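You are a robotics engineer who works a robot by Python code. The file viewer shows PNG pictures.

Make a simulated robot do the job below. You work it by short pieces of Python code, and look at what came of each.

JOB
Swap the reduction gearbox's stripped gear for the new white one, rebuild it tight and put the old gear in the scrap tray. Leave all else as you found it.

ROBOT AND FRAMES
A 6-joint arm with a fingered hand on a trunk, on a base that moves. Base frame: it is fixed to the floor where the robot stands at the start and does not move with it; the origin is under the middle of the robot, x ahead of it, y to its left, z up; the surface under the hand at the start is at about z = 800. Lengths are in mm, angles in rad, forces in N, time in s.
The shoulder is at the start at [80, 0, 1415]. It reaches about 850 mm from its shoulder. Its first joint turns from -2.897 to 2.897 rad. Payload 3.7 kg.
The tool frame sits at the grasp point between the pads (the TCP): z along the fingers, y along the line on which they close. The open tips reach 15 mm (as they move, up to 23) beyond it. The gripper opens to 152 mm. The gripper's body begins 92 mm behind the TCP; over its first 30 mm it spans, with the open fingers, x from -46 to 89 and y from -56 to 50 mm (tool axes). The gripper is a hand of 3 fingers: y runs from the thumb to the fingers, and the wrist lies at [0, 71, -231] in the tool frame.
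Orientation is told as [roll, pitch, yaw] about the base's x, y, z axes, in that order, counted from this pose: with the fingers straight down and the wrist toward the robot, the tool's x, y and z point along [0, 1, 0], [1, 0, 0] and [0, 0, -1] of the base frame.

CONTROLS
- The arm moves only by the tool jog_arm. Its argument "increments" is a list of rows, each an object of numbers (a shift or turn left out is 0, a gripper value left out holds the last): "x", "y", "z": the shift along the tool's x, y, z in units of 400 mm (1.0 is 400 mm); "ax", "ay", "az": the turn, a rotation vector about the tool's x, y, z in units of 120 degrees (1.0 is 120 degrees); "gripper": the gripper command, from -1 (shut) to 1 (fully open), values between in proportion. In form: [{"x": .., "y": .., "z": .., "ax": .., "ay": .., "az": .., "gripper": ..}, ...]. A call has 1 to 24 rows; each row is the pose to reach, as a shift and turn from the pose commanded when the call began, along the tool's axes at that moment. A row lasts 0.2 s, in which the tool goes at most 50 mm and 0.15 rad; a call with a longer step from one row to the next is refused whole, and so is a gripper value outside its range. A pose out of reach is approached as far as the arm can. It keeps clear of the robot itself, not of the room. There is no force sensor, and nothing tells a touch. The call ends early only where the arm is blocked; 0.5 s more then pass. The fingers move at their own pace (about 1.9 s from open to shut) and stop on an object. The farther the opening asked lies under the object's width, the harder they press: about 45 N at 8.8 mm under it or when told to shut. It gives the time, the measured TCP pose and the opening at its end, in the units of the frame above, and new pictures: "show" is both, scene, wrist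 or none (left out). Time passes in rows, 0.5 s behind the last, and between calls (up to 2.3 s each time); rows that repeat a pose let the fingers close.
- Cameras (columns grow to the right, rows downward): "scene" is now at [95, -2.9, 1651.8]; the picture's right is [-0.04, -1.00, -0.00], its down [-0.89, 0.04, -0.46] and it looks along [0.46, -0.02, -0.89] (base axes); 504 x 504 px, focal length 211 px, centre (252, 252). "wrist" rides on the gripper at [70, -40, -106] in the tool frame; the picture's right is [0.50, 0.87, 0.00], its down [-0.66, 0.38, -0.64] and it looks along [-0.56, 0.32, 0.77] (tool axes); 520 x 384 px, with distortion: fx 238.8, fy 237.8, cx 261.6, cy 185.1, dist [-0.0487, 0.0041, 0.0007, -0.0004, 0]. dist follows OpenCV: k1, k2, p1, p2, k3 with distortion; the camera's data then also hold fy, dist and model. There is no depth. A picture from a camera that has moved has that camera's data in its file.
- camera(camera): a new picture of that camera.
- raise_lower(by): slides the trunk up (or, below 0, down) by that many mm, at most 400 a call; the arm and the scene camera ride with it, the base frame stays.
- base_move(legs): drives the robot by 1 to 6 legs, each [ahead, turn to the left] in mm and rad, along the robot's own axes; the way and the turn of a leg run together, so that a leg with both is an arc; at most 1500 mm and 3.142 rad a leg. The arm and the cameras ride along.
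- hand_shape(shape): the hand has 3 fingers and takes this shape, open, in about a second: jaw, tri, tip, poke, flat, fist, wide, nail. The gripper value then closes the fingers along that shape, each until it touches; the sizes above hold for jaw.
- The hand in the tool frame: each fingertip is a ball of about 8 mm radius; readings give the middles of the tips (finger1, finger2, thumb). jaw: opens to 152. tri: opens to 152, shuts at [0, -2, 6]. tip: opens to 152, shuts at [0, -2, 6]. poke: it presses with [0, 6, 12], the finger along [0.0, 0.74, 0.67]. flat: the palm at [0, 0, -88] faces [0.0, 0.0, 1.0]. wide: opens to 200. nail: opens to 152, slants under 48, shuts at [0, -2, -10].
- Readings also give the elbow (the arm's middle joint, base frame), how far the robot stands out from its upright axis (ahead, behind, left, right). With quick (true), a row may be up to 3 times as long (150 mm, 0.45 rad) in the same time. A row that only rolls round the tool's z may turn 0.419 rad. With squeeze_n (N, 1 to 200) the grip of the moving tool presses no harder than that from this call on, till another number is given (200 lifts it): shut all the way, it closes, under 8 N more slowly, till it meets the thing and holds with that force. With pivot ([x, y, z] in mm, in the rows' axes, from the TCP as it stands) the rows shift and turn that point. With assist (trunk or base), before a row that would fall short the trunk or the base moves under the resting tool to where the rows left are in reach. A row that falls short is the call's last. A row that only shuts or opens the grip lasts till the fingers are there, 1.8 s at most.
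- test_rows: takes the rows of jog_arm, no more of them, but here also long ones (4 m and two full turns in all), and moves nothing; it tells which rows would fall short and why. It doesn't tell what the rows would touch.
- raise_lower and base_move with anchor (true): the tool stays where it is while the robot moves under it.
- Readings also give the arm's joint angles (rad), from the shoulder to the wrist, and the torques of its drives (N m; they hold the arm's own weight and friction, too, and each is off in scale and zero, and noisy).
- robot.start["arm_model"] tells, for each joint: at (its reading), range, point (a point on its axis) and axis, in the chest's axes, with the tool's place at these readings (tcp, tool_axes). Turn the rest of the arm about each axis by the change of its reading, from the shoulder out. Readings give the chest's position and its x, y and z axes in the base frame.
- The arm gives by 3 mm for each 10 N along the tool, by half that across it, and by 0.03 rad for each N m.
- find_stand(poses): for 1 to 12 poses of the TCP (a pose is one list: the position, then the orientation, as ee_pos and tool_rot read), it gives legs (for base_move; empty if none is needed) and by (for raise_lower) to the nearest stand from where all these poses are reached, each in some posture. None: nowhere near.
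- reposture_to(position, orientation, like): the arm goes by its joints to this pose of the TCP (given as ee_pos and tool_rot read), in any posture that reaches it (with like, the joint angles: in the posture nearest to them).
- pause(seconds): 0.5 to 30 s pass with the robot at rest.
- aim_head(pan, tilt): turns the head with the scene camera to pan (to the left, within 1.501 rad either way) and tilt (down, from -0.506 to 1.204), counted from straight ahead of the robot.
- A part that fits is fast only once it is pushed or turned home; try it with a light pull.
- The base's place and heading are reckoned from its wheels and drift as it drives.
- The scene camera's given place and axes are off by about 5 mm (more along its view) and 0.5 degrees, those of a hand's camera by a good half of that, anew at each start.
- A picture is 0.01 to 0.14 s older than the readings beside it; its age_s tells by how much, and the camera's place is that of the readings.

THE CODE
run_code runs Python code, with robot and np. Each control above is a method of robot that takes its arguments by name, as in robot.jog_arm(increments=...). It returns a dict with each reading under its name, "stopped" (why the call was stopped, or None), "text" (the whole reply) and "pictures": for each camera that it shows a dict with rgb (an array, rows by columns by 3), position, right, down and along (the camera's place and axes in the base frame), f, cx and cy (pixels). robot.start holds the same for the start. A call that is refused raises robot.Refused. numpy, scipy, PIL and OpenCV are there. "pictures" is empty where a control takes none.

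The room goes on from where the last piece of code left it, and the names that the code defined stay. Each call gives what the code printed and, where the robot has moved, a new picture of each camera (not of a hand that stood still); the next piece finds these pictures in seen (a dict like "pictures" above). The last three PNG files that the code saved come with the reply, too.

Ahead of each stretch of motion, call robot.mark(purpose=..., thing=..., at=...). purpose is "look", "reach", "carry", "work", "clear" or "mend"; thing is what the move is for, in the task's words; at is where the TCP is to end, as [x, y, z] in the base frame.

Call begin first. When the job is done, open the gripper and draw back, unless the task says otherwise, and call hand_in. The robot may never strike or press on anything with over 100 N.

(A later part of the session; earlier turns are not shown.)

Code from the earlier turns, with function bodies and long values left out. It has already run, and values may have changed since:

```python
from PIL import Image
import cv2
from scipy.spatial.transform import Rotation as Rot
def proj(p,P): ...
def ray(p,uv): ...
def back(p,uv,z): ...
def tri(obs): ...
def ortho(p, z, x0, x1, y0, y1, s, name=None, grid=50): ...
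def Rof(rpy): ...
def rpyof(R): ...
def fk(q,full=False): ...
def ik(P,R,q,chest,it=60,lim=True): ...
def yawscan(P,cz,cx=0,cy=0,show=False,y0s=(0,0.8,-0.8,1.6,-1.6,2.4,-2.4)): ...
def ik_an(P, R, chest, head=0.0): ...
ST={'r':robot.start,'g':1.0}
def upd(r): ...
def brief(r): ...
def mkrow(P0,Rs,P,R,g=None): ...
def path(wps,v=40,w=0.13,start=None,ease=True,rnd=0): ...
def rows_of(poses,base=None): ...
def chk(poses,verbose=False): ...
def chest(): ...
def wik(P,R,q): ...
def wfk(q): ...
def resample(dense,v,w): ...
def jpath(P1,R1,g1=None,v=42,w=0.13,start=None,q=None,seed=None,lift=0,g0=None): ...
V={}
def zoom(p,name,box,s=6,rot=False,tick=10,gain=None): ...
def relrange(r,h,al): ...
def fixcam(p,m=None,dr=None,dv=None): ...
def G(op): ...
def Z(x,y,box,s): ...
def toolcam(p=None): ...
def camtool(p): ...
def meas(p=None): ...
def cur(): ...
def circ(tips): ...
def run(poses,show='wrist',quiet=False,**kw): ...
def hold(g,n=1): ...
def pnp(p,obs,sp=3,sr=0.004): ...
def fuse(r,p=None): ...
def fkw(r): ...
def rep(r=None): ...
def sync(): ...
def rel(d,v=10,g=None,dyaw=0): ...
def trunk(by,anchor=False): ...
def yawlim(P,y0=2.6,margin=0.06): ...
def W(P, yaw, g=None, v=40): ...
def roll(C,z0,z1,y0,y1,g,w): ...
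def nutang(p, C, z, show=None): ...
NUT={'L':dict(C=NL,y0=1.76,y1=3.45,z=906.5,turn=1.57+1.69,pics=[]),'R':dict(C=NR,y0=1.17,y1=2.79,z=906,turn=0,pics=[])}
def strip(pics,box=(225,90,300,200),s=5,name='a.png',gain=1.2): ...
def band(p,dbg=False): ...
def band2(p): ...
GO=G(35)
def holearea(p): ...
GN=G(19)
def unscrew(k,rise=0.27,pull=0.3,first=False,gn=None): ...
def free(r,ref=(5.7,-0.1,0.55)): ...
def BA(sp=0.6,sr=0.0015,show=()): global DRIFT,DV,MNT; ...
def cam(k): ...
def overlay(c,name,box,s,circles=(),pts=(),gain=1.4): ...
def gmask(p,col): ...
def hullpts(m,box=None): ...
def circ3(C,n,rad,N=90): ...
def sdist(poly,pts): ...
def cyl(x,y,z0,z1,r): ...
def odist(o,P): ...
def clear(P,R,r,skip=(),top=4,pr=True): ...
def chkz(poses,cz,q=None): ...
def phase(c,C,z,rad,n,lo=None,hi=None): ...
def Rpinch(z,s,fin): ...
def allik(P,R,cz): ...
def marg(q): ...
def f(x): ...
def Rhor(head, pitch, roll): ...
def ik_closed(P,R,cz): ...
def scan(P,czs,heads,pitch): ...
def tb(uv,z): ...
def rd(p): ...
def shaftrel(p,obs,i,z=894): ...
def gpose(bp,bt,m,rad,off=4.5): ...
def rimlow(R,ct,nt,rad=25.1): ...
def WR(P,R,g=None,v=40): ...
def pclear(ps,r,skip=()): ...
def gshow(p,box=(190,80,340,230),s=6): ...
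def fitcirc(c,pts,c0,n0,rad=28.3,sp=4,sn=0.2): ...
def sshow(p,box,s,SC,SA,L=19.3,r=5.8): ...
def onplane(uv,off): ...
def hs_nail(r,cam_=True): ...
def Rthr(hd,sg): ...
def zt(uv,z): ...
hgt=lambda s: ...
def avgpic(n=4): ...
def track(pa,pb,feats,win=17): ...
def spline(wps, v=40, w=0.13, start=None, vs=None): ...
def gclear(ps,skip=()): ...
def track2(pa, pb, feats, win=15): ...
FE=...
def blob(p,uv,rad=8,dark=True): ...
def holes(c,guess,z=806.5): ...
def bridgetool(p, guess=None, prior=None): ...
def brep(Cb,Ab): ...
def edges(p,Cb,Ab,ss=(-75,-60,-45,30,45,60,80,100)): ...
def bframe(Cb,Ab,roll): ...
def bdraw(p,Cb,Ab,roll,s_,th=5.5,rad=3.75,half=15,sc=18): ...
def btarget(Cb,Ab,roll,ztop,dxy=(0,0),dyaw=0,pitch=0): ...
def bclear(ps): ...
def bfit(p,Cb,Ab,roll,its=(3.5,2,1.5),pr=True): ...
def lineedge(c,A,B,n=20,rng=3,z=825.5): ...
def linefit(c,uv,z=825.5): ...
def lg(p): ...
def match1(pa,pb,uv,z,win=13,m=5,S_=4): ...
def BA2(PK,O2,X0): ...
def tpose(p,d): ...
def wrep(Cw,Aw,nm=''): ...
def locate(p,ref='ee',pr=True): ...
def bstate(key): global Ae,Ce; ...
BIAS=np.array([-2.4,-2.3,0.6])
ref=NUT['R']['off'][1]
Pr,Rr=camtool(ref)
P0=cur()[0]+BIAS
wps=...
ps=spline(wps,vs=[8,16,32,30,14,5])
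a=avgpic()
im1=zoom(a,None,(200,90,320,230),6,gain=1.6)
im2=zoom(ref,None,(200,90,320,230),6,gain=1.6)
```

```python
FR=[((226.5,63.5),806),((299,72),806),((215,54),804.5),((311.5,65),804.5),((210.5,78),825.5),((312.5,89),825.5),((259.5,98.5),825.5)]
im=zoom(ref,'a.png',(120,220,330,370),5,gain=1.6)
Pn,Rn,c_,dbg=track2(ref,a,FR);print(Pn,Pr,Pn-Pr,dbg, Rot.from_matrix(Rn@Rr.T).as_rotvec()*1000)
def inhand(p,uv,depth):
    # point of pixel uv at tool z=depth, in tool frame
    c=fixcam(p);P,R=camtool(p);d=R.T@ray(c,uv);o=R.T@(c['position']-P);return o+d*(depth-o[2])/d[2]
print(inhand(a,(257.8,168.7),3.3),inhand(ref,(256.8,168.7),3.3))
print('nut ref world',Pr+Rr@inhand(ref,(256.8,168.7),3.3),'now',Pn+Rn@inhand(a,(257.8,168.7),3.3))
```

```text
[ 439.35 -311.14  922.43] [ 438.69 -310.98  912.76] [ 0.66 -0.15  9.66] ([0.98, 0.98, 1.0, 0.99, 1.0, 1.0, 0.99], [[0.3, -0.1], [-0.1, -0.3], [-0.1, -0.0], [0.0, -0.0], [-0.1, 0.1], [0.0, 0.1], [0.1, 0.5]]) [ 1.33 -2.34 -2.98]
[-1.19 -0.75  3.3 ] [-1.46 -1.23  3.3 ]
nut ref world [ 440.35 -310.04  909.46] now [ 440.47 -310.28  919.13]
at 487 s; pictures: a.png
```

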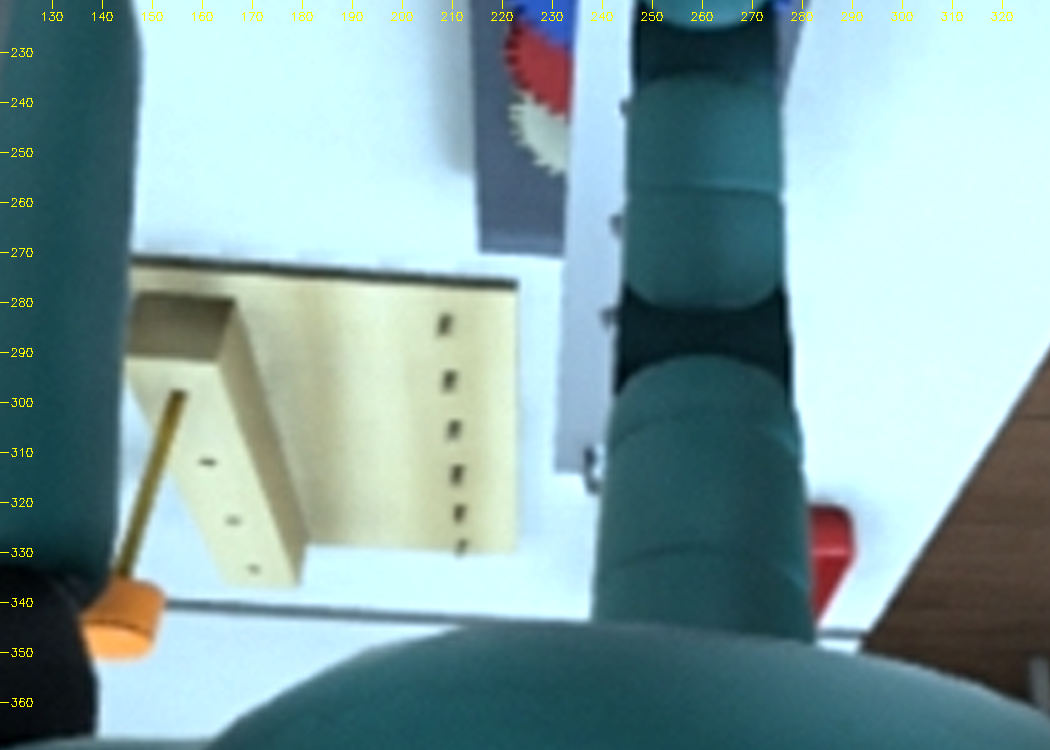

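```python
def dark(p,uv,rad=10):
    g=p['rgb'].astype(float)[:,:,:2].mean(2);u0,v0=int(round(uv[0])),int(round(uv[1]))
    return g[v0-rad:v0+rad+1,u0-rad:u0+rad+1]
ims=[]
for i in (12,13,14,15,16):
    p=NUT['R']['pics'][i];Pn_,Rn_,c2,dbg=track2(ref,p,FR)
    print(i,Pn_,dbg[0]);ims.append(zoom(p,None,(228,135,288,195),5,gain=1.6))
ims.append(zoom(a,None,(228,135,288,195),5,gain=1.6))
Image.fromarray(np.vstack([np.hstack(ims[:3]),np.hstack(ims[3:])])).resize((1350,900),Image.BICUBIC).save('a.png')
```

```text
12 [ 438.63 -311.46  910.21] [0.95, 0.98, 1.0, 0.99, 1.0, 1.0, 0.99]
13 [ 437.96 -312.04  911.03] [0.96, 0.98, 1.0, 0.99, 0.99, 1.0, 0.99]
14 [ 438.97 -311.51  910.81] [0.96, 0.99, 1.0, 0.99, 1.0, 1.0, 0.99]
15 [ 438.55 -311.73  911.92] [0.97, 0.99, 1.0, 0.99, 1.0, 1.0, 0.99]
16 [ 438.69 -310.98  912.76] [1.0, 1.0, 1.0, 1.0, 1.0, 1.0, 1.0]
at 487 s; pictures: a.png
```

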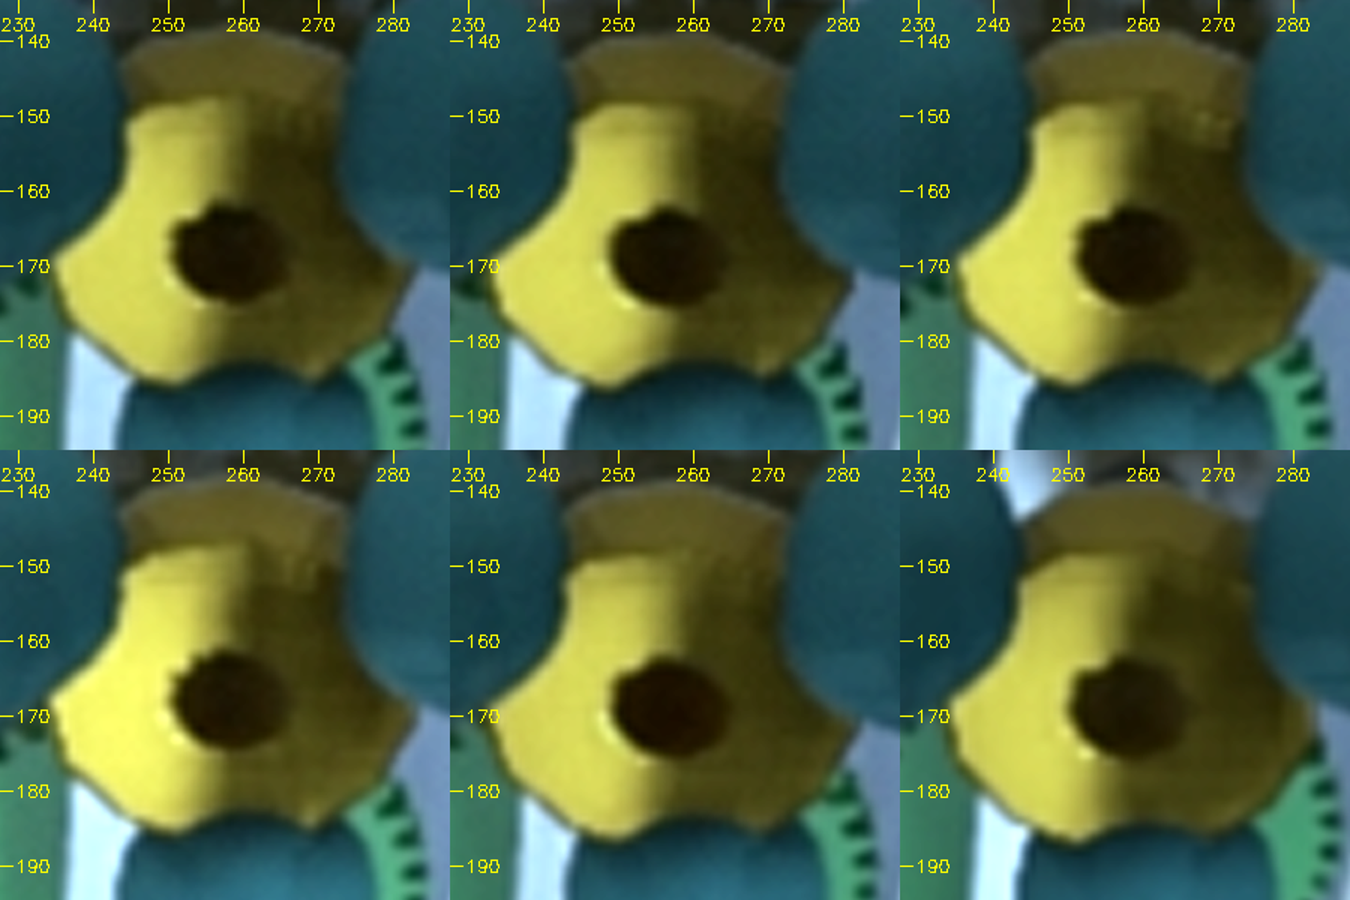

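```python
B={12:(258.3,168.4),13:(256.5,168.8),14:(258.9,168.6),15:(257.9,167.9),16:(256.8,169)}
X=[]
for i,uv in B.items():
    p=NUT['R']['pics'][i];Pn_,Rn_,c2,dbg=track2(ref,p,FR);x=Pn_+Rn_@inhand(p,uv,3.3);print(i,x);X.append(x)
now=Pn+Rn@inhand(a,(258,168.9),3.3);nowb=now+Rn@[0,0,12];print('now',now,nowb)
tgt=np.mean(X[:4],0);print(tgt,tgt-now)
```

```text
12 [ 439.51 -310.86  906.91]
13 [ 439.76 -311.01  907.72]
14 [ 439.51 -310.84  907.51]
15 [ 439.7  -311.43  908.63]
16 [ 440.32 -309.84  909.46]
now [ 440.35 -310.17  919.13] [ 440.38 -310.17  907.13]
[ 439.62 -311.03  907.69] [ -0.72  -0.87 -11.44]
at 487 s; pictures: none, as the robot has not moved
```

```python
robot.mark(purpose='carry',thing='right nut',at=[438.6,-311.9,911.5])
P,R=cur();d=np.array([-0.72,-0.87,0])
ps=path([(P+d+[0,0,-4],R,None,4),(P+d+[0,0,-8],R,None,4),(P+d+[0,0,-11.2],R,None,2)])
r=run(ps,squeeze_n=200)
a=avgpic();V['nr2']=a
Pn,Rn,c_,dbg=track2(ref,a,FR);print(Pn,dbg[0],cur()[0]+BIAS)
im1=zoom(a,None,(200,90,320,230),6,gain=1.6);im2=zoom(NUT['R']['pics'][15],None,(200,90,320,230),6,gain=1.6)
Image.fromarray(np.hstack([im1,im2])).save('a.png')
```

```text
t 488.8 TCP [ 437.66 -310.7   909.65] err [-3.22 -1.13  0.45] rot err [-2.05  0.54 -3.57] fk err [-2.97 -1.66  1.37] [-3.46  1.18 -2.85] stop None
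   gap 25.7 tips [[16.0, 8.6, 5.2], [-15.8, 8.9, 3.6], [0.0, -19.0, 4.4]] centre [ 0.01 -0.57] r 18.4 world [ 438.2  -310.91  905.25] tq [0.25, 5.21, 1.29, 5.78, -0.03, 1.02, 0.14] chest 1471.3
[ 438.7  -311.28  910.45] [0.98, 0.98, 1.0, 0.99, 1.0, 1.0, 0.99] [ 438.48 -311.87  909.8 ]
at 489 s; pictures: scene, wrist, a.png
```

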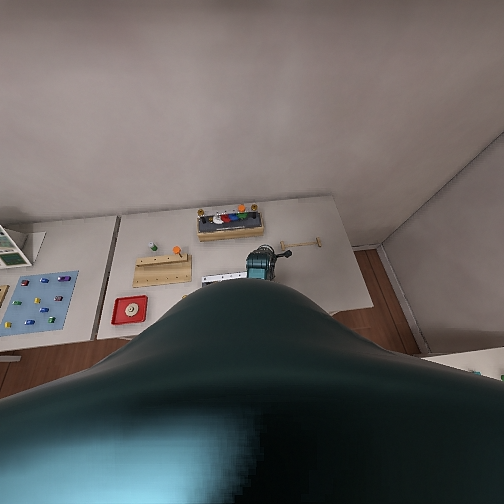

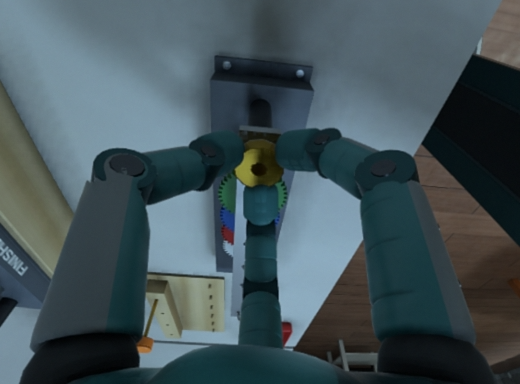

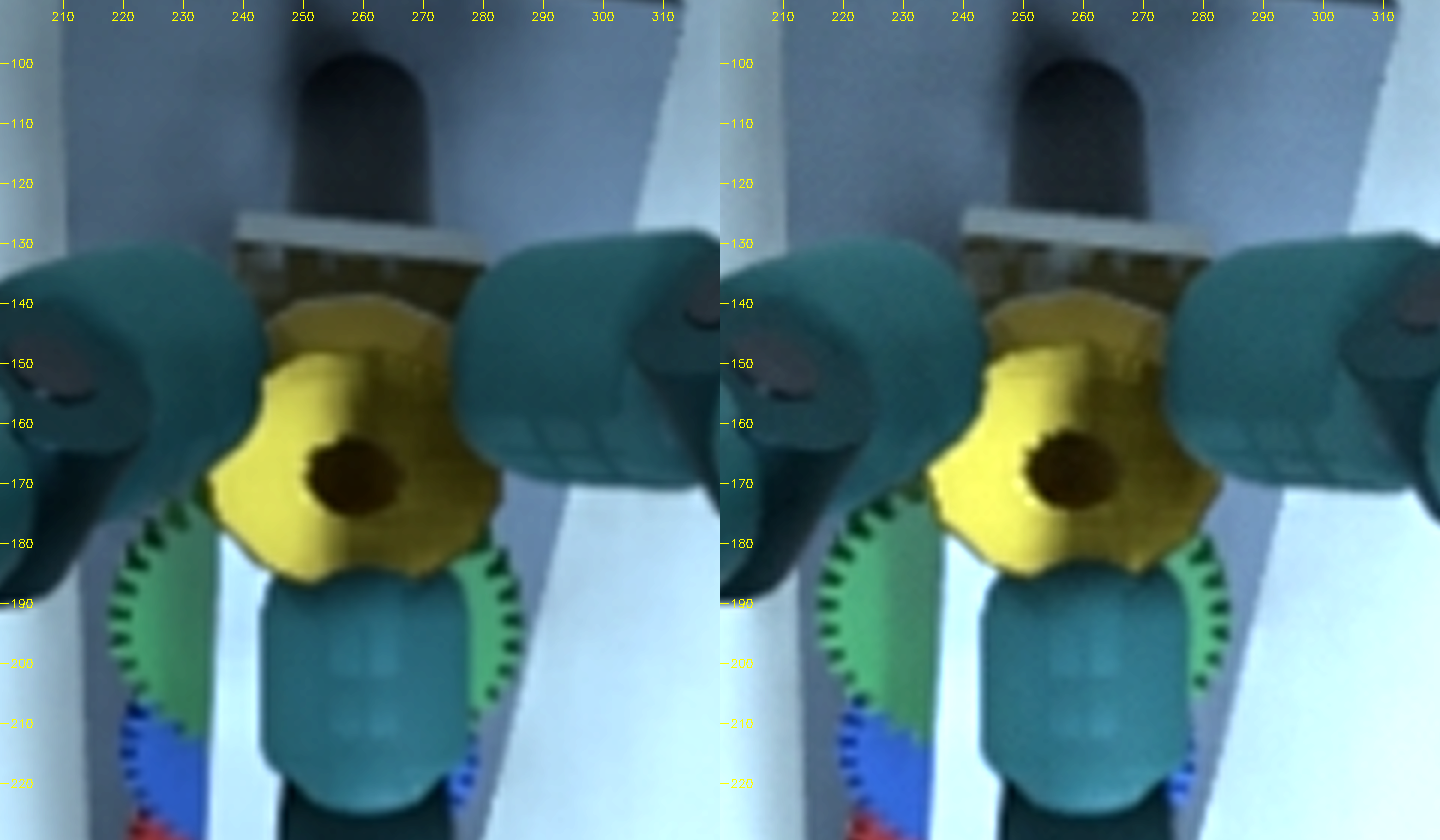

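```python
NOFF=np.array([-0.6,-0.7,0])
def npose(C,z,yaw,g):
    p=W(np.array([C[0],C[1],z])-Rof([0,0,yaw])@NOFF,yaw);return (p[0],p[1],g)
def nroll(C,z0,z1,y0,y1,g,w):
    n=int(np.ceil(abs(y1-y0)/w));return [npose(C,z0+(z1-z0)*i/n,y0+(y1-y0)*i/n,g) for i in range(1,n+1)]
SC={'R':dict(C=np.array([439.5,-311.1]),y0=2.79,y1=1.17,z=909.8,turn=0,pics=[],tq=[])}
S_=SC['R']
robot.mark(purpose='work',thing='right nut',at=[439.1,-311.0,906])
ps=nroll(S_['C'],909.5,908.5,2.79,1.17,GN,0.22)
print(chk(ps)[:2])
r=run(ps,squeeze_n=200);S_['turn']+=1.62;S_['pics'].append(ST['pic']);S_['z']=908.5
a=avgpic();zoom(a,'a.png',(200,90,320,230),6,gain=1.6);
```

```text
([], np.float64(0.28))
t 490.9 TCP [ 439.21 -310.21  910.41] err [-2.41 -2.29  2.51] rot err [-2.52  2.46 -2.03] fk err [-3.13 -2.66  1.22] [-4.07  1.87 -0.8 ] stop None
   gap 26.6 tips [[15.2, 8.8, 4.3], [-15.0, 9.0, 5.0], [0.0, -19.0, 4.4]] centre [ 0.03 -0.96] r 18.0 world [ 438.81 -311.08  905.84] tq [0.13, 8.01, 1.25, 4.71, -0.27, -0.13, 0.15] chest 1470.2
at 491 s; pictures: scene, wrist, a.png
```

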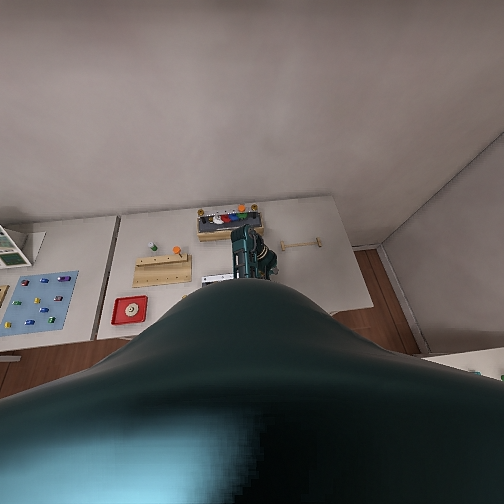

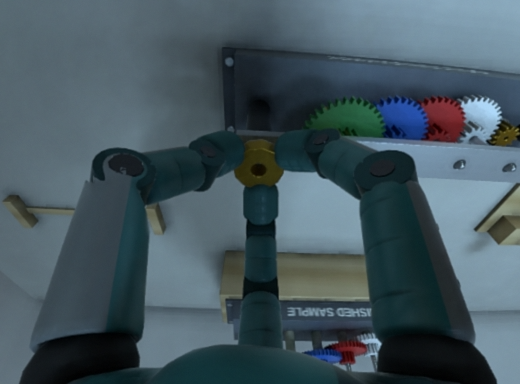

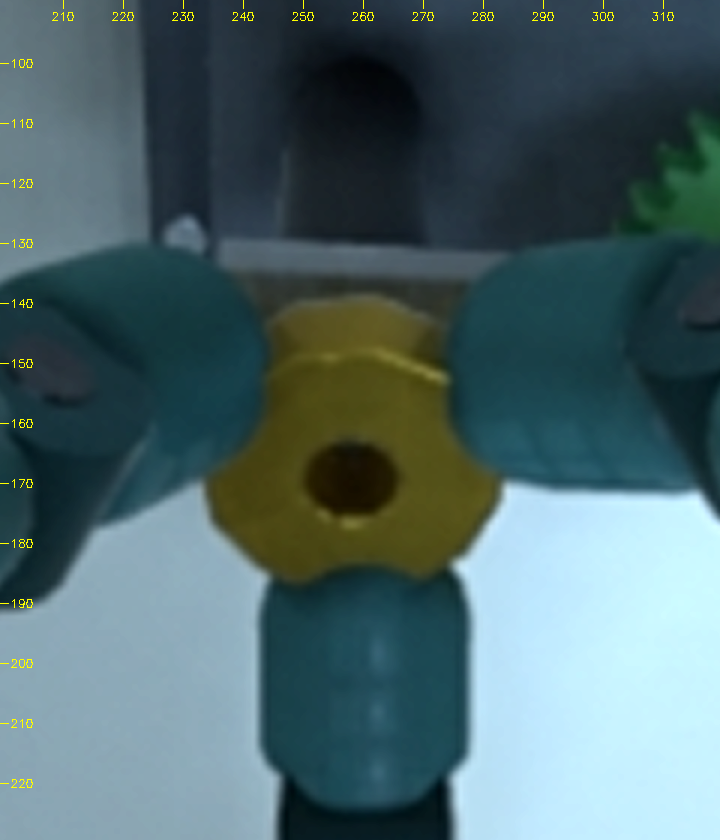

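```python
def screw(k,drop=0.27,press=0.4,gn=None,y1=None,w=0.22):
    N=SC[k];C=N['C'];gn=GN if gn is None else gn;y1=N['y1'] if y1 is None else y1
    ycur=N.get('ycur',N['y1'])
    ps=hold(GO)+nroll(C,N['z'],N['z'],ycur,N['y0'],GO,0.34)
    ps+=[(ps[-1][0],ps[-1][1],gn)]+nroll(C,N['z'],N['z']-drop-press,N['y0'],y1,gn,w)
    r=run(ps,squeeze_n=200,quiet=True);N['z']-=drop;N['turn']+=N['y0']-y1;N['ycur']=y1
    rep(r);N['pics'].append(ST['pic']);N['tq'].append(r['joint torques']);print('   turns',round(N['turn']/6.283,2),'z',round(N['z'],2));return r
S_['z']=909.6
r=screw('R')
a=avgpic();Image.fromarray(np.hstack([zoom(S_['pics'][0],None,(200,90,320,230),6,gain=1.6),zoom(a,None,(200,90,320,230),6,gain=1.6)])).save('a.png')
```

```text
t 496.5 TCP [ 439.68 -310.71  909.31] err [-1.94 -2.79  0.98] rot err [-6.94  4.79  1.62] fk err [-3.   -2.34  1.96] [-7.11  4.81  1.81] stop None
   gap 25.3 tips [[16.0, 8.9, 4.4], [-15.4, 9.1, 5.1], [0.0, -19.0, 4.4]] centre [ 0.24 -0.6 ] r 18.4 world [ 439.22 -311.19  904.68] tq [-0.35, 9.38, 1.4, 6.28, -0.27, -0.22, 0.06] chest 1471.7
   turns 0.52 z 909.33
at 497 s; pictures: scene, wrist, a.png
```

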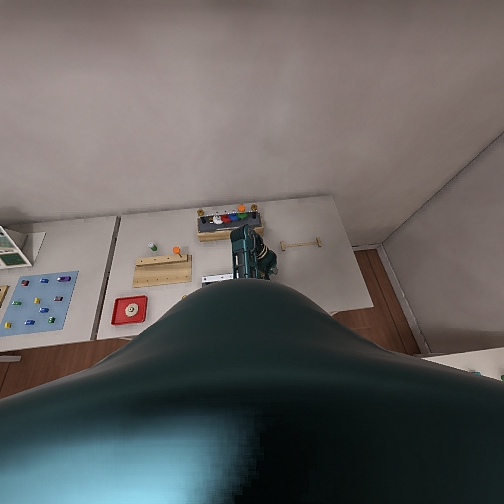

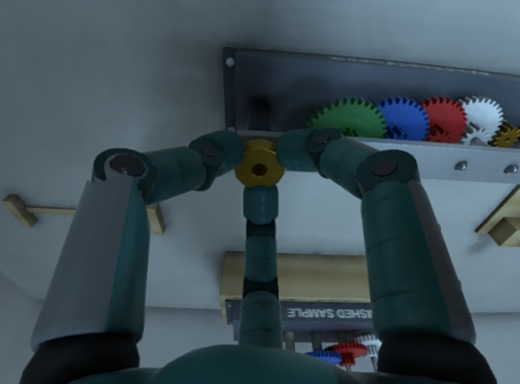

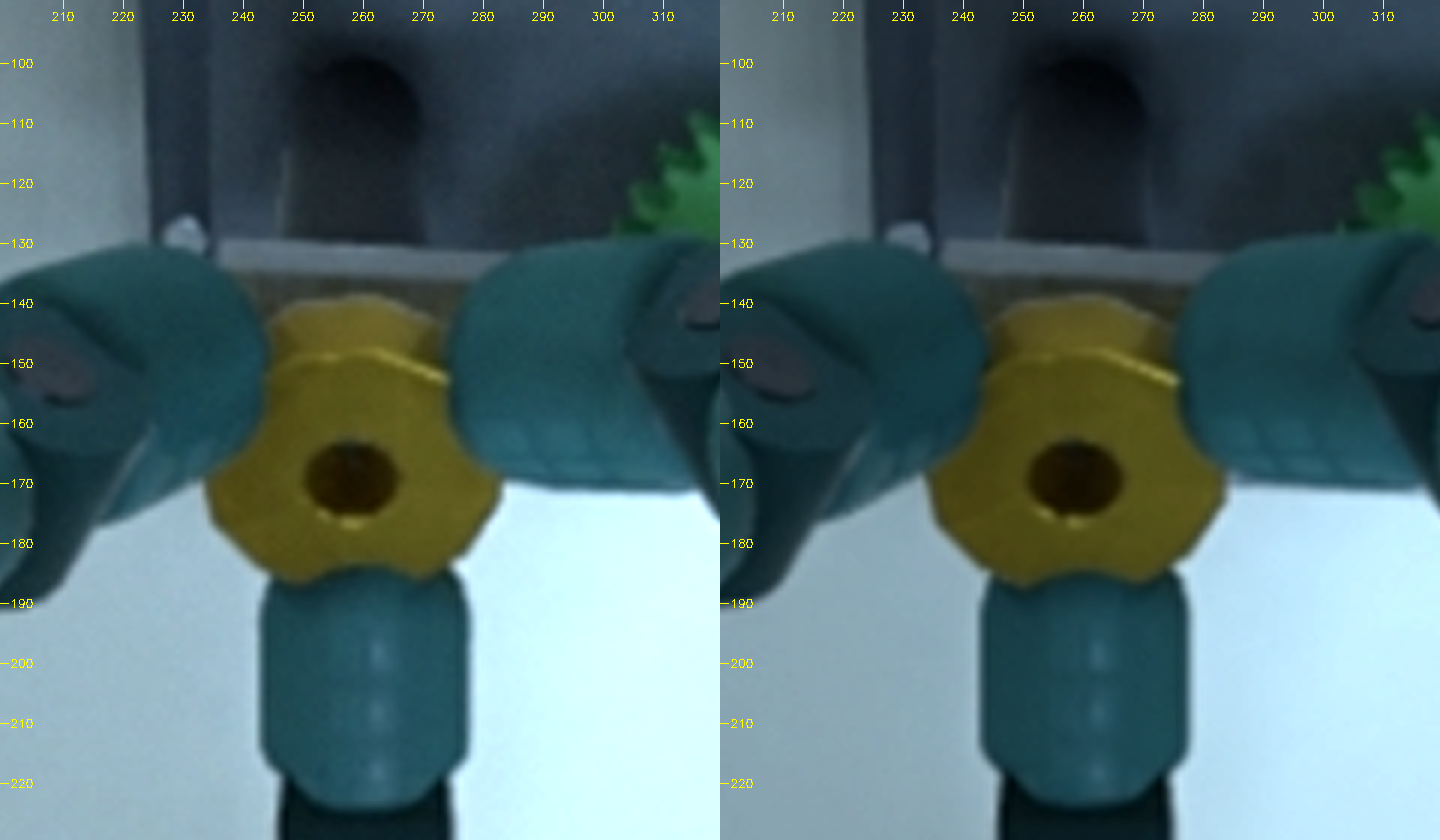

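```python
from scipy import ndimage as ndi
def bore(p,uv=(258.5,169),rad=11):
    g=p['rgb'].astype(float)[:,:,:2].mean(2);S=6
    gx,gy=np.meshgrid(np.arange(-rad*S,rad*S+1)/S+uv[0],np.arange(-rad*S,rad*S+1)/S+uv[1])
    I=cv2.remap(g.astype(np.float32),gx.astype(np.float32),gy.astype(np.float32),cv2.INTER_CUBIC)
    rr=np.hypot(gx-uv[0],(gy-uv[1])*1.2);lo=np.median(I[rr<4]);hi=np.percentile(I[(rr>9.3)&(rr<11)],30)
    lab,n=ndi.label(I<(lo+hi)/2);m=lab==lab[rad*S,rad*S];m=ndi.binary_fill_holes(m)
    return np.array([gx[m].mean(),gy[m].mean()]),m.sum()/S/S
def edge(p,u0,u1,v0,v1,sgn=1):
    g=p['rgb'].astype(float).mean(2)[v0-2:v1+3,u0:u1].mean(1);d=sgn*np.gradient(g);i=2+int(np.argmax(d[2:-2]));a_,b_,c__=d[i-1:i+2]
    return v0-2+i+0.5*(a_-c__)/(a_-2*b_+c__)
def nutinfo(p):
    b,ar=bore(p);e=edge(p,252,266,124,137);print('   bore',b.round(2),round(ar),'edge',round(e,2),'gap',round(b[1]-e,2))
for p in S_['pics']:nutinfo(p)
for i in range(3):
    r=screw('R');nutinfo(avgpic())
a=avgpic();Image.fromarray(np.hstack([zoom(S_['pics'][0],None,(200,90,320,230),6,gain=1.6),zoom(a,None,(200,90,320,230),6,gain=1.6)])).save('a.png')
```

```text
bore [258.07 169.27] 145 edge 130.14 gap 39.13
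   bore [258.72 169.2 ] 148 edge 130.2 gap 39.0
t 501.6 TCP [ 438.86 -310.99  910.35] err [-2.76 -3.07  2.29] rot err [-5.86 -0.45 -3.56] fk err [-2.03 -2.36  3.45] [-7.61 -0.41 -1.75] stop None
   gap 25.4 tips [[16.0, 8.9, 4.4], [-15.4, 9.1, 5.1], [0.0, -19.0, 4.4]] centre [ 0.24 -0.6 ] r 18.4 world [ 438.42 -311.46  905.72] tq [-0.47, 8.01, 1.17, 4.67, -0.33, -0.8, -0.12] chest 1471.7
   turns 0.77 z 909.06
   bore [258.62 167.39] 142 edge 129.09 gap 38.3
t 506.5 TCP [ 438.91 -310.47  909.4 ] err [-2.71 -2.55  1.61] rot err [-6.84  3.17 -3.21] fk err [-2.79 -2.38  2.87] [-8.1   4.96 -4.51] stop None
   gap 25.4 tips [[15.4, 8.7, 3.6], [-15.3, 8.7, 3.4], [0.0, -19.0, 4.4]] centre [ 0.05 -0.9 ] r 18.1 world [ 438.52 -311.29  905.61] tq [-0.21, 8.75, 0.94, 4.93, 0.1, -0.54, -0.16] chest 1471.8
   turns 1.03 z 908.79
   bore [257.88 167.83] 145 edge 129.7 gap 38.13
t 511.6 TCP [ 439.79 -310.33  909.39] err [-1.83 -2.41  1.87] rot err [-4.93  7.16 -5.17] fk err [-2.51 -1.78  3.47] [-5.46  6.75 -3.97] stop None
   gap 25.9 tips [[14.8, 8.7, 5.4], [-14.8, 8.8, 5.2], [0.0, -19.0, 4.4]] centre [-0.03 -1.18] r 17.8 world [ 439.34 -311.43  904.39] tq [0.18, 8.86, 1.28, 4.91, 0.0, -0.24, -0.1] chest 1471.8
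   turns 1.29 z 908.52
   bore [257.92 167.15] 144 edge 129.39 gap 37.76
at 512 s; pictures: scene, wrist, a.png
```

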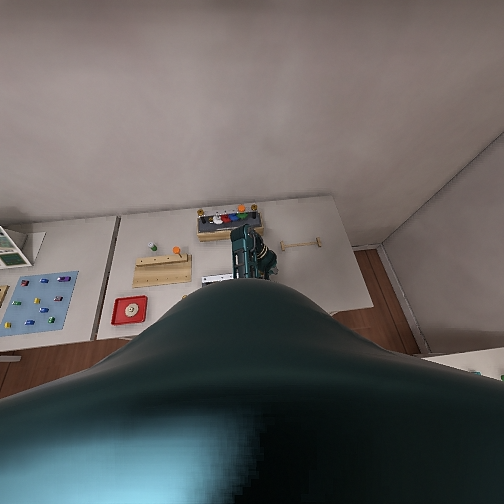

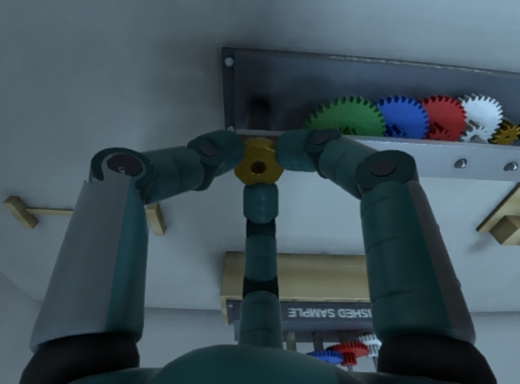

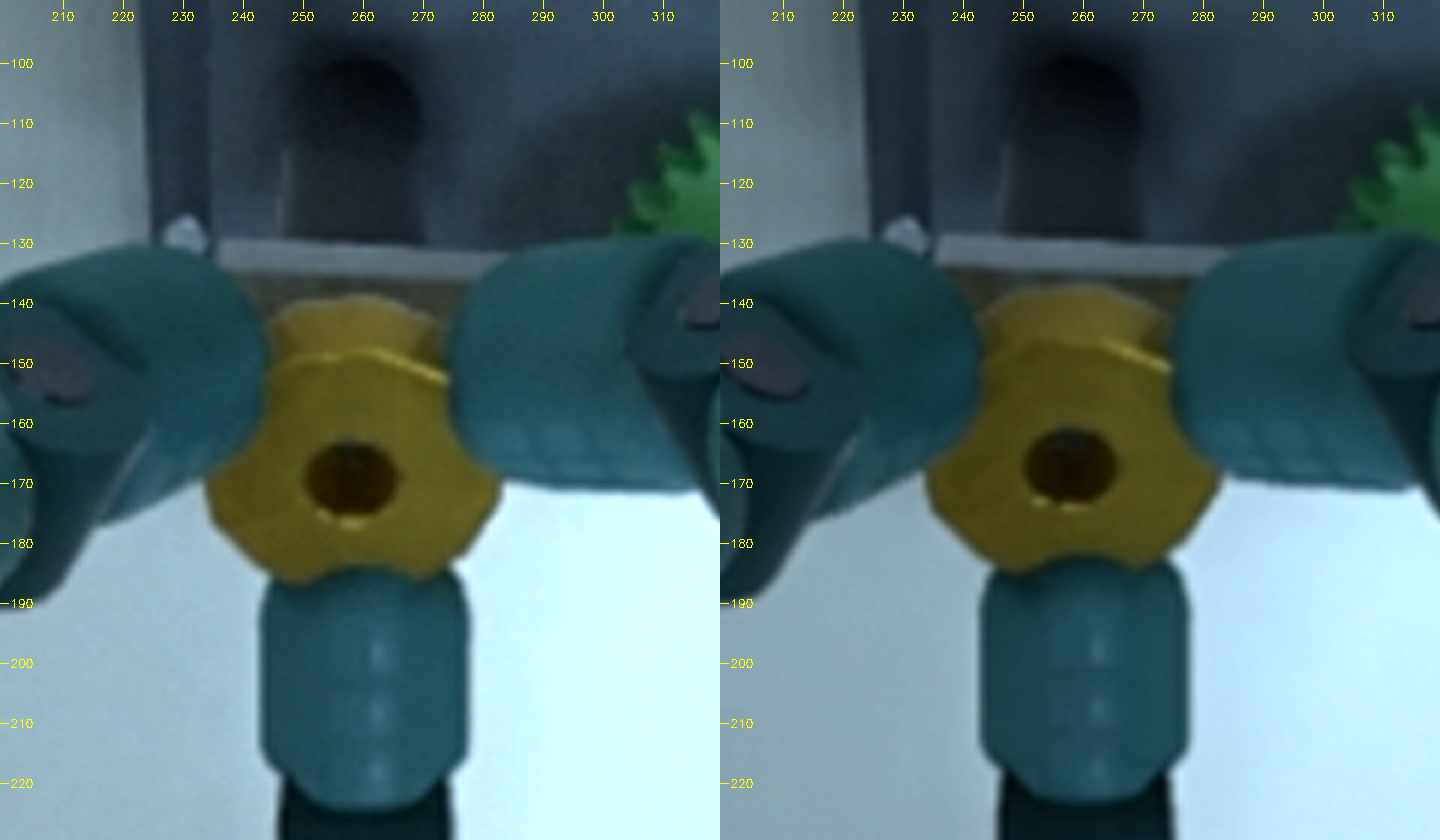

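```python
def yawlag(r):
    Pf,Rf=fkw(r);return Rot.from_matrix(Rf@cur()[1].T).as_rotvec()[2]*1000
for i in range(8):
    r=screw('R',drop=0.33,press=0.2);nutinfo(avgpic())
    if abs(r['joint torques'][6])>0.4 or yawlag(r)>10: print('resistance');break
a=avgpic();Image.fromarray(np.hstack([zoom(S_['pics'][0],None,(200,90,320,230),6,gain=1.6),zoom(a,None,(200,90,320,230),6,gain=1.6)])).save('a.png')
```

```text
t 516.7 TCP [ 440.8  -310.02  908.9 ] err [-0.82 -2.1   1.51] rot err [-2.32  1.18 -9.59] fk err [-3.19 -2.07  2.12] [-2.58  2.61 -9.2 ] stop None
   gap 26.3 tips [[14.9, 9.0, 2.8], [-14.4, 7.5, 5.0], [0.0, -19.0, 4.4]] centre [ 0.75 -1.43] r 17.6 world [ 439.55 -311.03  904.83] tq [0.15, 8.01, 1.13, 5.17, -0.2, -0.76, -0.15] chest 1471.8
   turns 1.55 z 908.19
   bore [258.   167.57] 144 edge 129.82 gap 37.76
t 521.6 TCP [ 440.8  -310.33  908.79] err [-0.82 -2.41  1.73] rot err [-5.58 -0.18 -8.18] fk err [-3.15 -2.75  2.47] [-6.73  0.17 -6.84] stop None
   gap 25.2 tips [[15.7, 8.8, 4.6], [-14.5, 7.1, 5.2], [0.0, -19.0, 4.4]] centre [ 1.12 -1.3 ] r 17.7 world [ 439.27 -311.09  904.05] tq [0.33, 7.87, 1.02, 4.55, 0.01, -0.79, -0.25] chest 1471.8
   turns 1.8 z 907.86
   bore [258.64 167.3 ] 142 edge 129.89 gap 37.41
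t 526.5 TCP [ 440.12 -309.6   908.88] err [-1.5  -1.68  2.15] rot err [-3.93  0.43 -4.77] fk err [-2.94 -2.18  3.04] [-3.95 -0.01 -4.29] stop None
   gap 26.5 tips [[15.1, 9.1, 5.1], [-14.9, 8.6, 4.0], [0.0, -19.0, 4.4]] centre [ 0.26 -1.04] r 18.0 world [ 439.48 -310.45  904.38] tq [0.03, 8.82, 1.17, 5.36, -0.44, -0.14, -0.02] chest 1471.7
   turns 2.06 z 907.53
   bore [257.62 167.52] 142 edge 130.35 gap 37.17
t 531.7 TCP [ 440.09 -310.2   907.18] err [-1.54 -2.27  0.78] rot err [-7.06  0.19 -8.98] fk err [-2.18 -2.89  2.  ] [-7.8   0.81 -9.89] stop None
   gap 26.4 tips [[16.5, 8.1, 4.2], [-15.7, 7.9, 3.3], [0.0, -19.0, 4.4]] centre [ 0.45 -0.7 ] r 18.3 world [ 439.4  -310.68  903.22] tq [-0.68, 7.68, 0.95, 5.1, -0.28, -0.86, -0.12] chest 1471.0
   turns 2.32 z 907.2
   bore [258.88 167.91] 144 edge 130.96 gap 36.95
t 536.8 TCP [ 440.03 -311.32  908.1 ] err [-1.59 -3.4   2.03] rot err [-9.92  0.14 -9.24] fk err [-2.08 -2.9   2.53] [-10.78   0.73  -8.26] stop None
   gap 25.8 tips [[16.5, 8.1, 4.2], [-14.1, 8.0, 4.1], [0.0, -19.0, 4.4]] centre [ 1.23 -1.18] r 17.9 world [ 438.45 -311.94  903.87] tq [-0.14, 7.23, 0.96, 5.06, -0.4, -1.05, -0.2] chest 1471.0
   turns 2.58 z 906.87
   bore [259.54 166.85] 143 edge 130.17 gap 36.68
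t 541.9 TCP [ 439.57 -310.55  907.82] err [-2.05 -2.63  2.08] rot err [-10.39   0.71  -4.98] fk err [-2.62 -2.25  2.67] [-10.78   0.71  -6.26] stop None
   gap 24.9 tips [[14.4, 9.6, 5.3], [-14.6, 9.2, 4.3], [0.0, -19.0, 4.4]] centre [ 0.04 -1.1 ] r 17.9 world [ 439.11 -311.58  903.16] tq [-0.84, 7.91, 1.04, 4.52, 0.04, -0.24, -0.02] chest 1471.0
   turns 2.84 z 906.54
   bore [258.16 167.49] 137 edge 131.27 gap 36.22
t 546.8 TCP [ 439.2  -310.49  906.77] err [-2.42 -2.56  1.36] rot err [-10.91   1.99  -5.22] fk err [-2.64 -2.33  2.59] [-10.95   1.15  -5.  ] stop None
   gap 24.8 tips [[16.1, 9.3, 5.3], [-15.1, 8.9, 4.9], [0.0, -19.0, 4.4]] centre [ 0.62 -0.63] r 18.4 world [ 438.39 -310.85  901.9 ] tq [-0.57, 7.86, 0.98, 4.99, -0.06, -0.56, -0.07] chest 1471.1
   turns 3.09 z 906.21
   bore [258.58 167.87] 144 edge 131.98 gap 35.89
t 551.9 TCP [ 439.63 -310.22  907.09] err [-1.99 -2.3   2.01] rot err [-10.18  -0.17  -6.73] fk err [-2.77 -2.44  2.7 ] [-11.31  -1.    -4.52] stop None
   gap 24.6 tips [[16.0, 9.2, 3.8], [-15.1, 8.9, 4.9], [-0.1, -18.8, 6.0]] centre [ 0.54 -0.54] r 18.3 world [ 438.93 -310.54  902.19] tq [-0.03, 7.94, 1.13, 4.52, 0.13, -0.82, -0.2] chest 1471.1
   turns 3.35 z 905.88
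   bore [258.51 167.22] 140 edge 131.35 gap 35.87
at 552 s; pictures: scene, wrist, a.png
```

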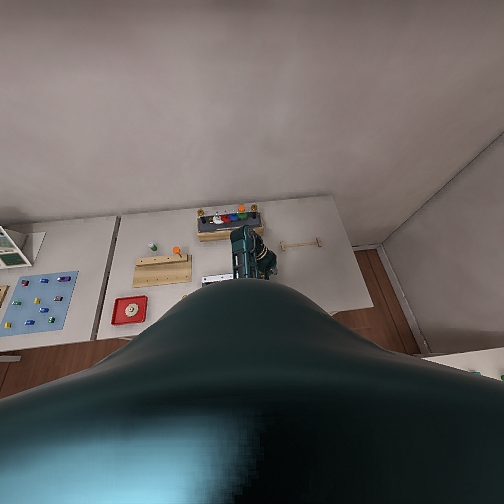

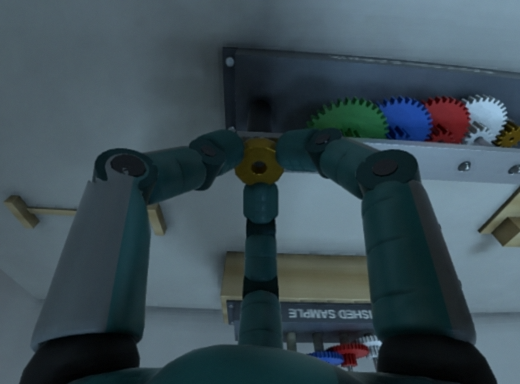

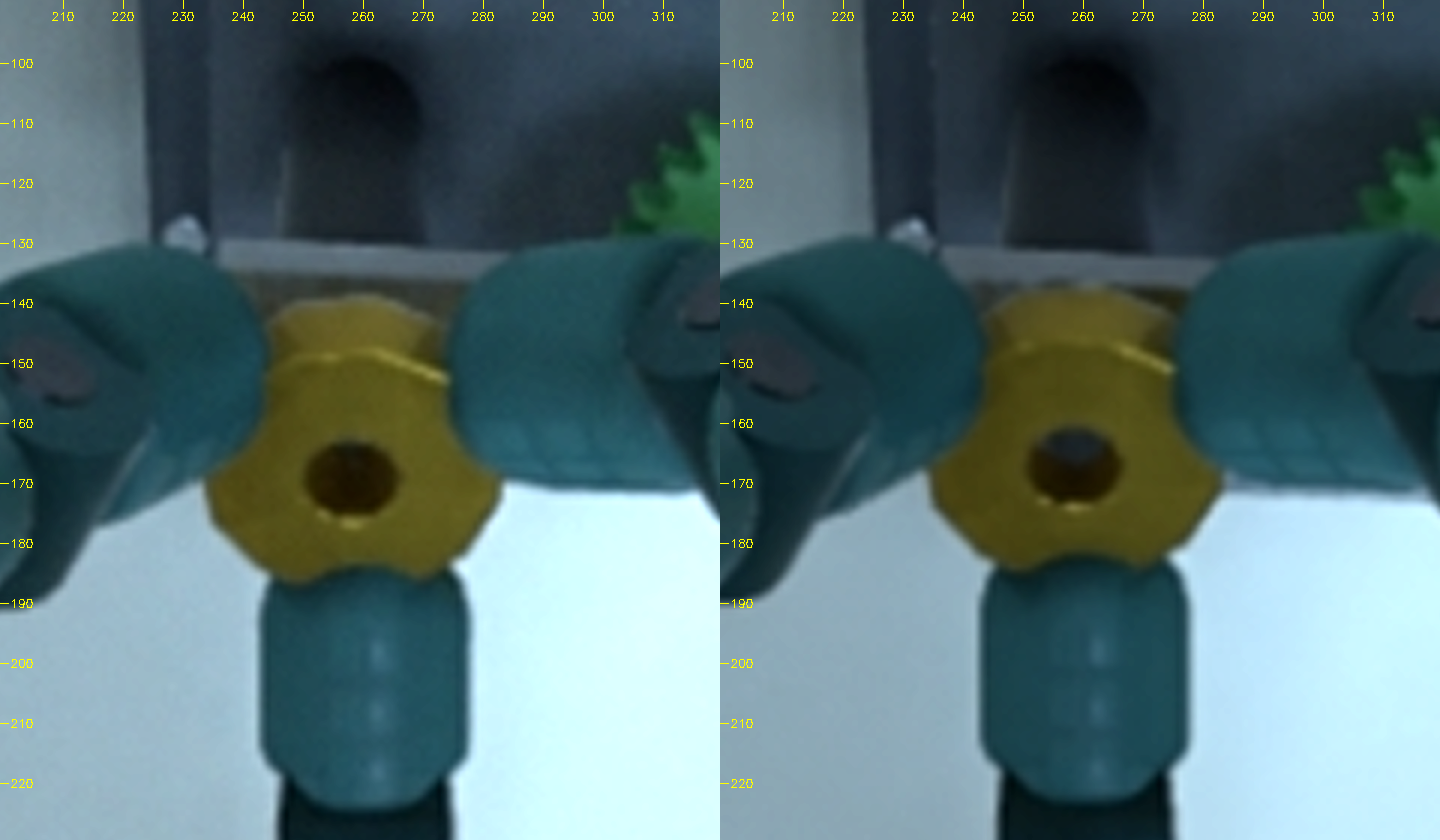

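```python
S_['z']=906.1
for i in range(3):
    r=screw('R',drop=0.25,press=0.1);nutinfo(avgpic())
    if abs(r['joint torques'][6])>0.4 or yawlag(r)>8: print('resistance');break
a=avgpic();Image.fromarray(np.hstack([zoom(S_['pics'][-2],None,(200,90,320,230),6,gain=1.6),zoom(a,None,(200,90,320,230),6,gain=1.6)])).save('a.png')
```

```text
t 556.8 TCP [ 439.8  -310.78  907.  ] err [-1.82 -2.86  1.85] rot err [-7.33  2.2  -4.93] fk err [-3.13 -2.46  2.51] [-8.12  4.02 -2.44] stop None
   gap 24.5 tips [[15.7, 8.8, 4.6], [-15.1, 8.9, 4.9], [0.3, -19.1, 4.9]] centre [ 0.27 -0.88] r 18.2 world [ 439.21 -311.51  902.21] tq [-0.58, 8.87, 1.05, 5.09, -0.19, -0.48, -0.01] chest 1471.4
   turns 3.61 z 905.85
   bore [259.07 167.27] 138 edge 132.04 gap 35.23
t 561.7 TCP [ 440.09 -310.79  906.55] err [-1.53 -2.87  1.65] rot err [-7.83  4.17 -5.74] fk err [-2.53 -2.53  2.72] [-8.65  3.84 -3.97] stop None
   gap 23.5 tips [[15.7, 8.8, 4.6], [-15.1, 8.9, 4.9], [-0.2, -18.1, 6.4]] centre [ 0.27 -0.23] r 17.9 world [ 439.74 -310.92  901.25] tq [-0.25, 8.93, 0.87, 5.2, 0.12, -0.4, 0.02] chest 1471.4
   turns 3.87 z 905.6
   bore [259.1  166.94] 138 edge 131.97 gap 34.97
t 567.0 TCP [ 440.09 -310.69  906.29] err [-1.53 -2.77  1.64] rot err [-9.35  2.25 -1.02] fk err [-2.08 -2.69  2.19] [-8.93 -0.07 -0.86] stop None
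   gap 27.1 tips [[14.3, 9.2, 4.4], [-14.9, 8.0, 4.0], [0.0, -19.1, 3.7]] centre [ 0.11 -1.39] r 17.7 world [ 439.45 -311.96  902.27] tq [0.71, 9.05, 0.91, 5.04, -0.58, -0.24, 0.02] chest 1470.9
   turns 4.13 z 905.35
   bore [257.98 167.08] 139 edge 132.18 gap 34.9
at 567 s; pictures: scene, wrist, a.png
```

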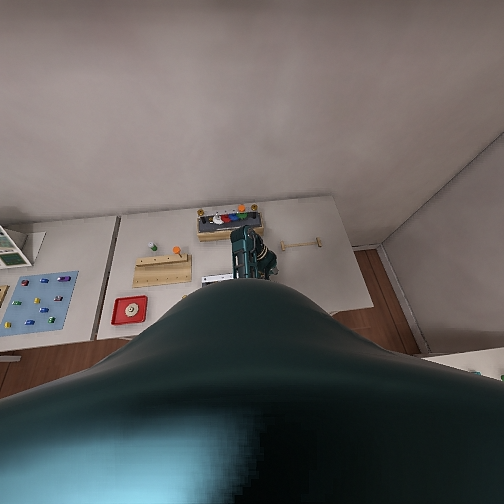

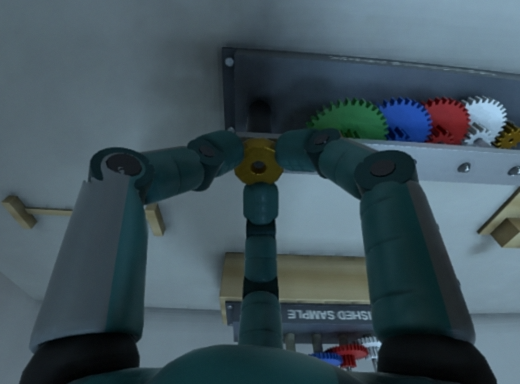

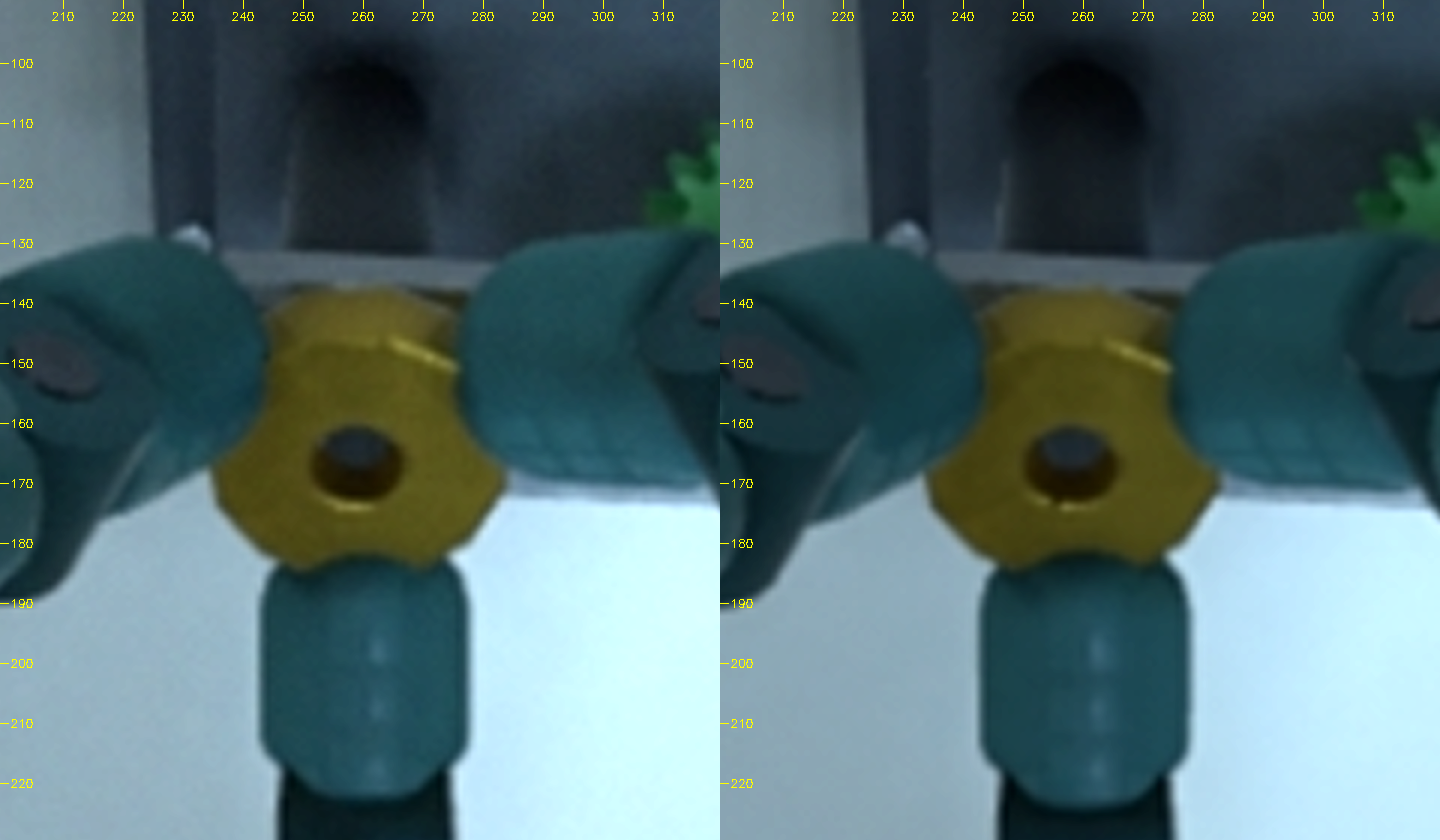

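```python
r=screw('R',drop=0.1,press=0.0,y1=2.0,w=0.2);print(yawlag(r))
a=avgpic();V['nr_h1']=a
def more(k,y1,drop=0.1,w=0.16,g=None):
    N=SC[k];r=run(nroll(N['C'],N['z'],N['z']-drop,N['ycur'],y1,ST['g'] if g is None else g,w),squeeze_n=200)
    N['z']-=drop;N['turn']+=N['ycur']-y1;N['ycur']=y1;N['pics'].append(ST['pic']);print('   turns',round(N['turn']/6.283,2),'lag',yawlag(r));return r
ims=[zoom(a,None,(200,90,320,230),6,gain=1.6)]
if abs(r['joint torques'][6])<0.4 and yawlag(r)<8:
    r=more('R',1.17);a=avgpic();nutinfo(a);ims.append(zoom(a,None,(200,90,320,230),6,gain=1.6))
Image.fromarray(np.hstack(ims)).save('a.png')
```

```text
t 571.1 TCP [ 439.53 -309.57  906.46] err [-1.53 -1.15  1.81] rot err [-5.57  0.95 -1.24] fk err [-2.99 -2.37  2.55] [-5.23  0.82 -1.53] stop None
   gap 27.8 tips [[15.6, 9.3, 2.4], [-14.2, 7.9, 3.5], [0.0, -19.4, 5.4]] centre [ 1.17 -1.45] r 18.0 world [ 439.08 -311.38  902.7 ] tq [0.58, 5.89, 1.15, 5.55, -0.84, -0.32, -0.01] chest 1470.9
   turns 4.25 z 905.25
-1.5313032228212295
t 572.8 TCP [ 442.3  -310.05  910.18] err [ 0.67 -2.13  5.63] rot err [-7.81 -1.06  5.39] fk err [-0.03 -2.97  5.84] [-6.4   0.29  5.99] stop None
   gap 27.7 tips [[14.9, 8.2, 3.7], [-11.3, 6.6, 3.1], [-0.8, -13.9, 1.5]] centre [2.22 0.58] r 14.8 world [ 440.48 -308.68  907.4 ] tq [0.9, 2.68, 1.17, 1.63, -0.2, -1.52, 0.07] chest 1470.7
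   turns 4.38 lag 5.99024821896212
   bore [259.21 166.75] 284 edge 124.38 gap 42.36
at 573 s; pictures: scene, wrist, a.png
```

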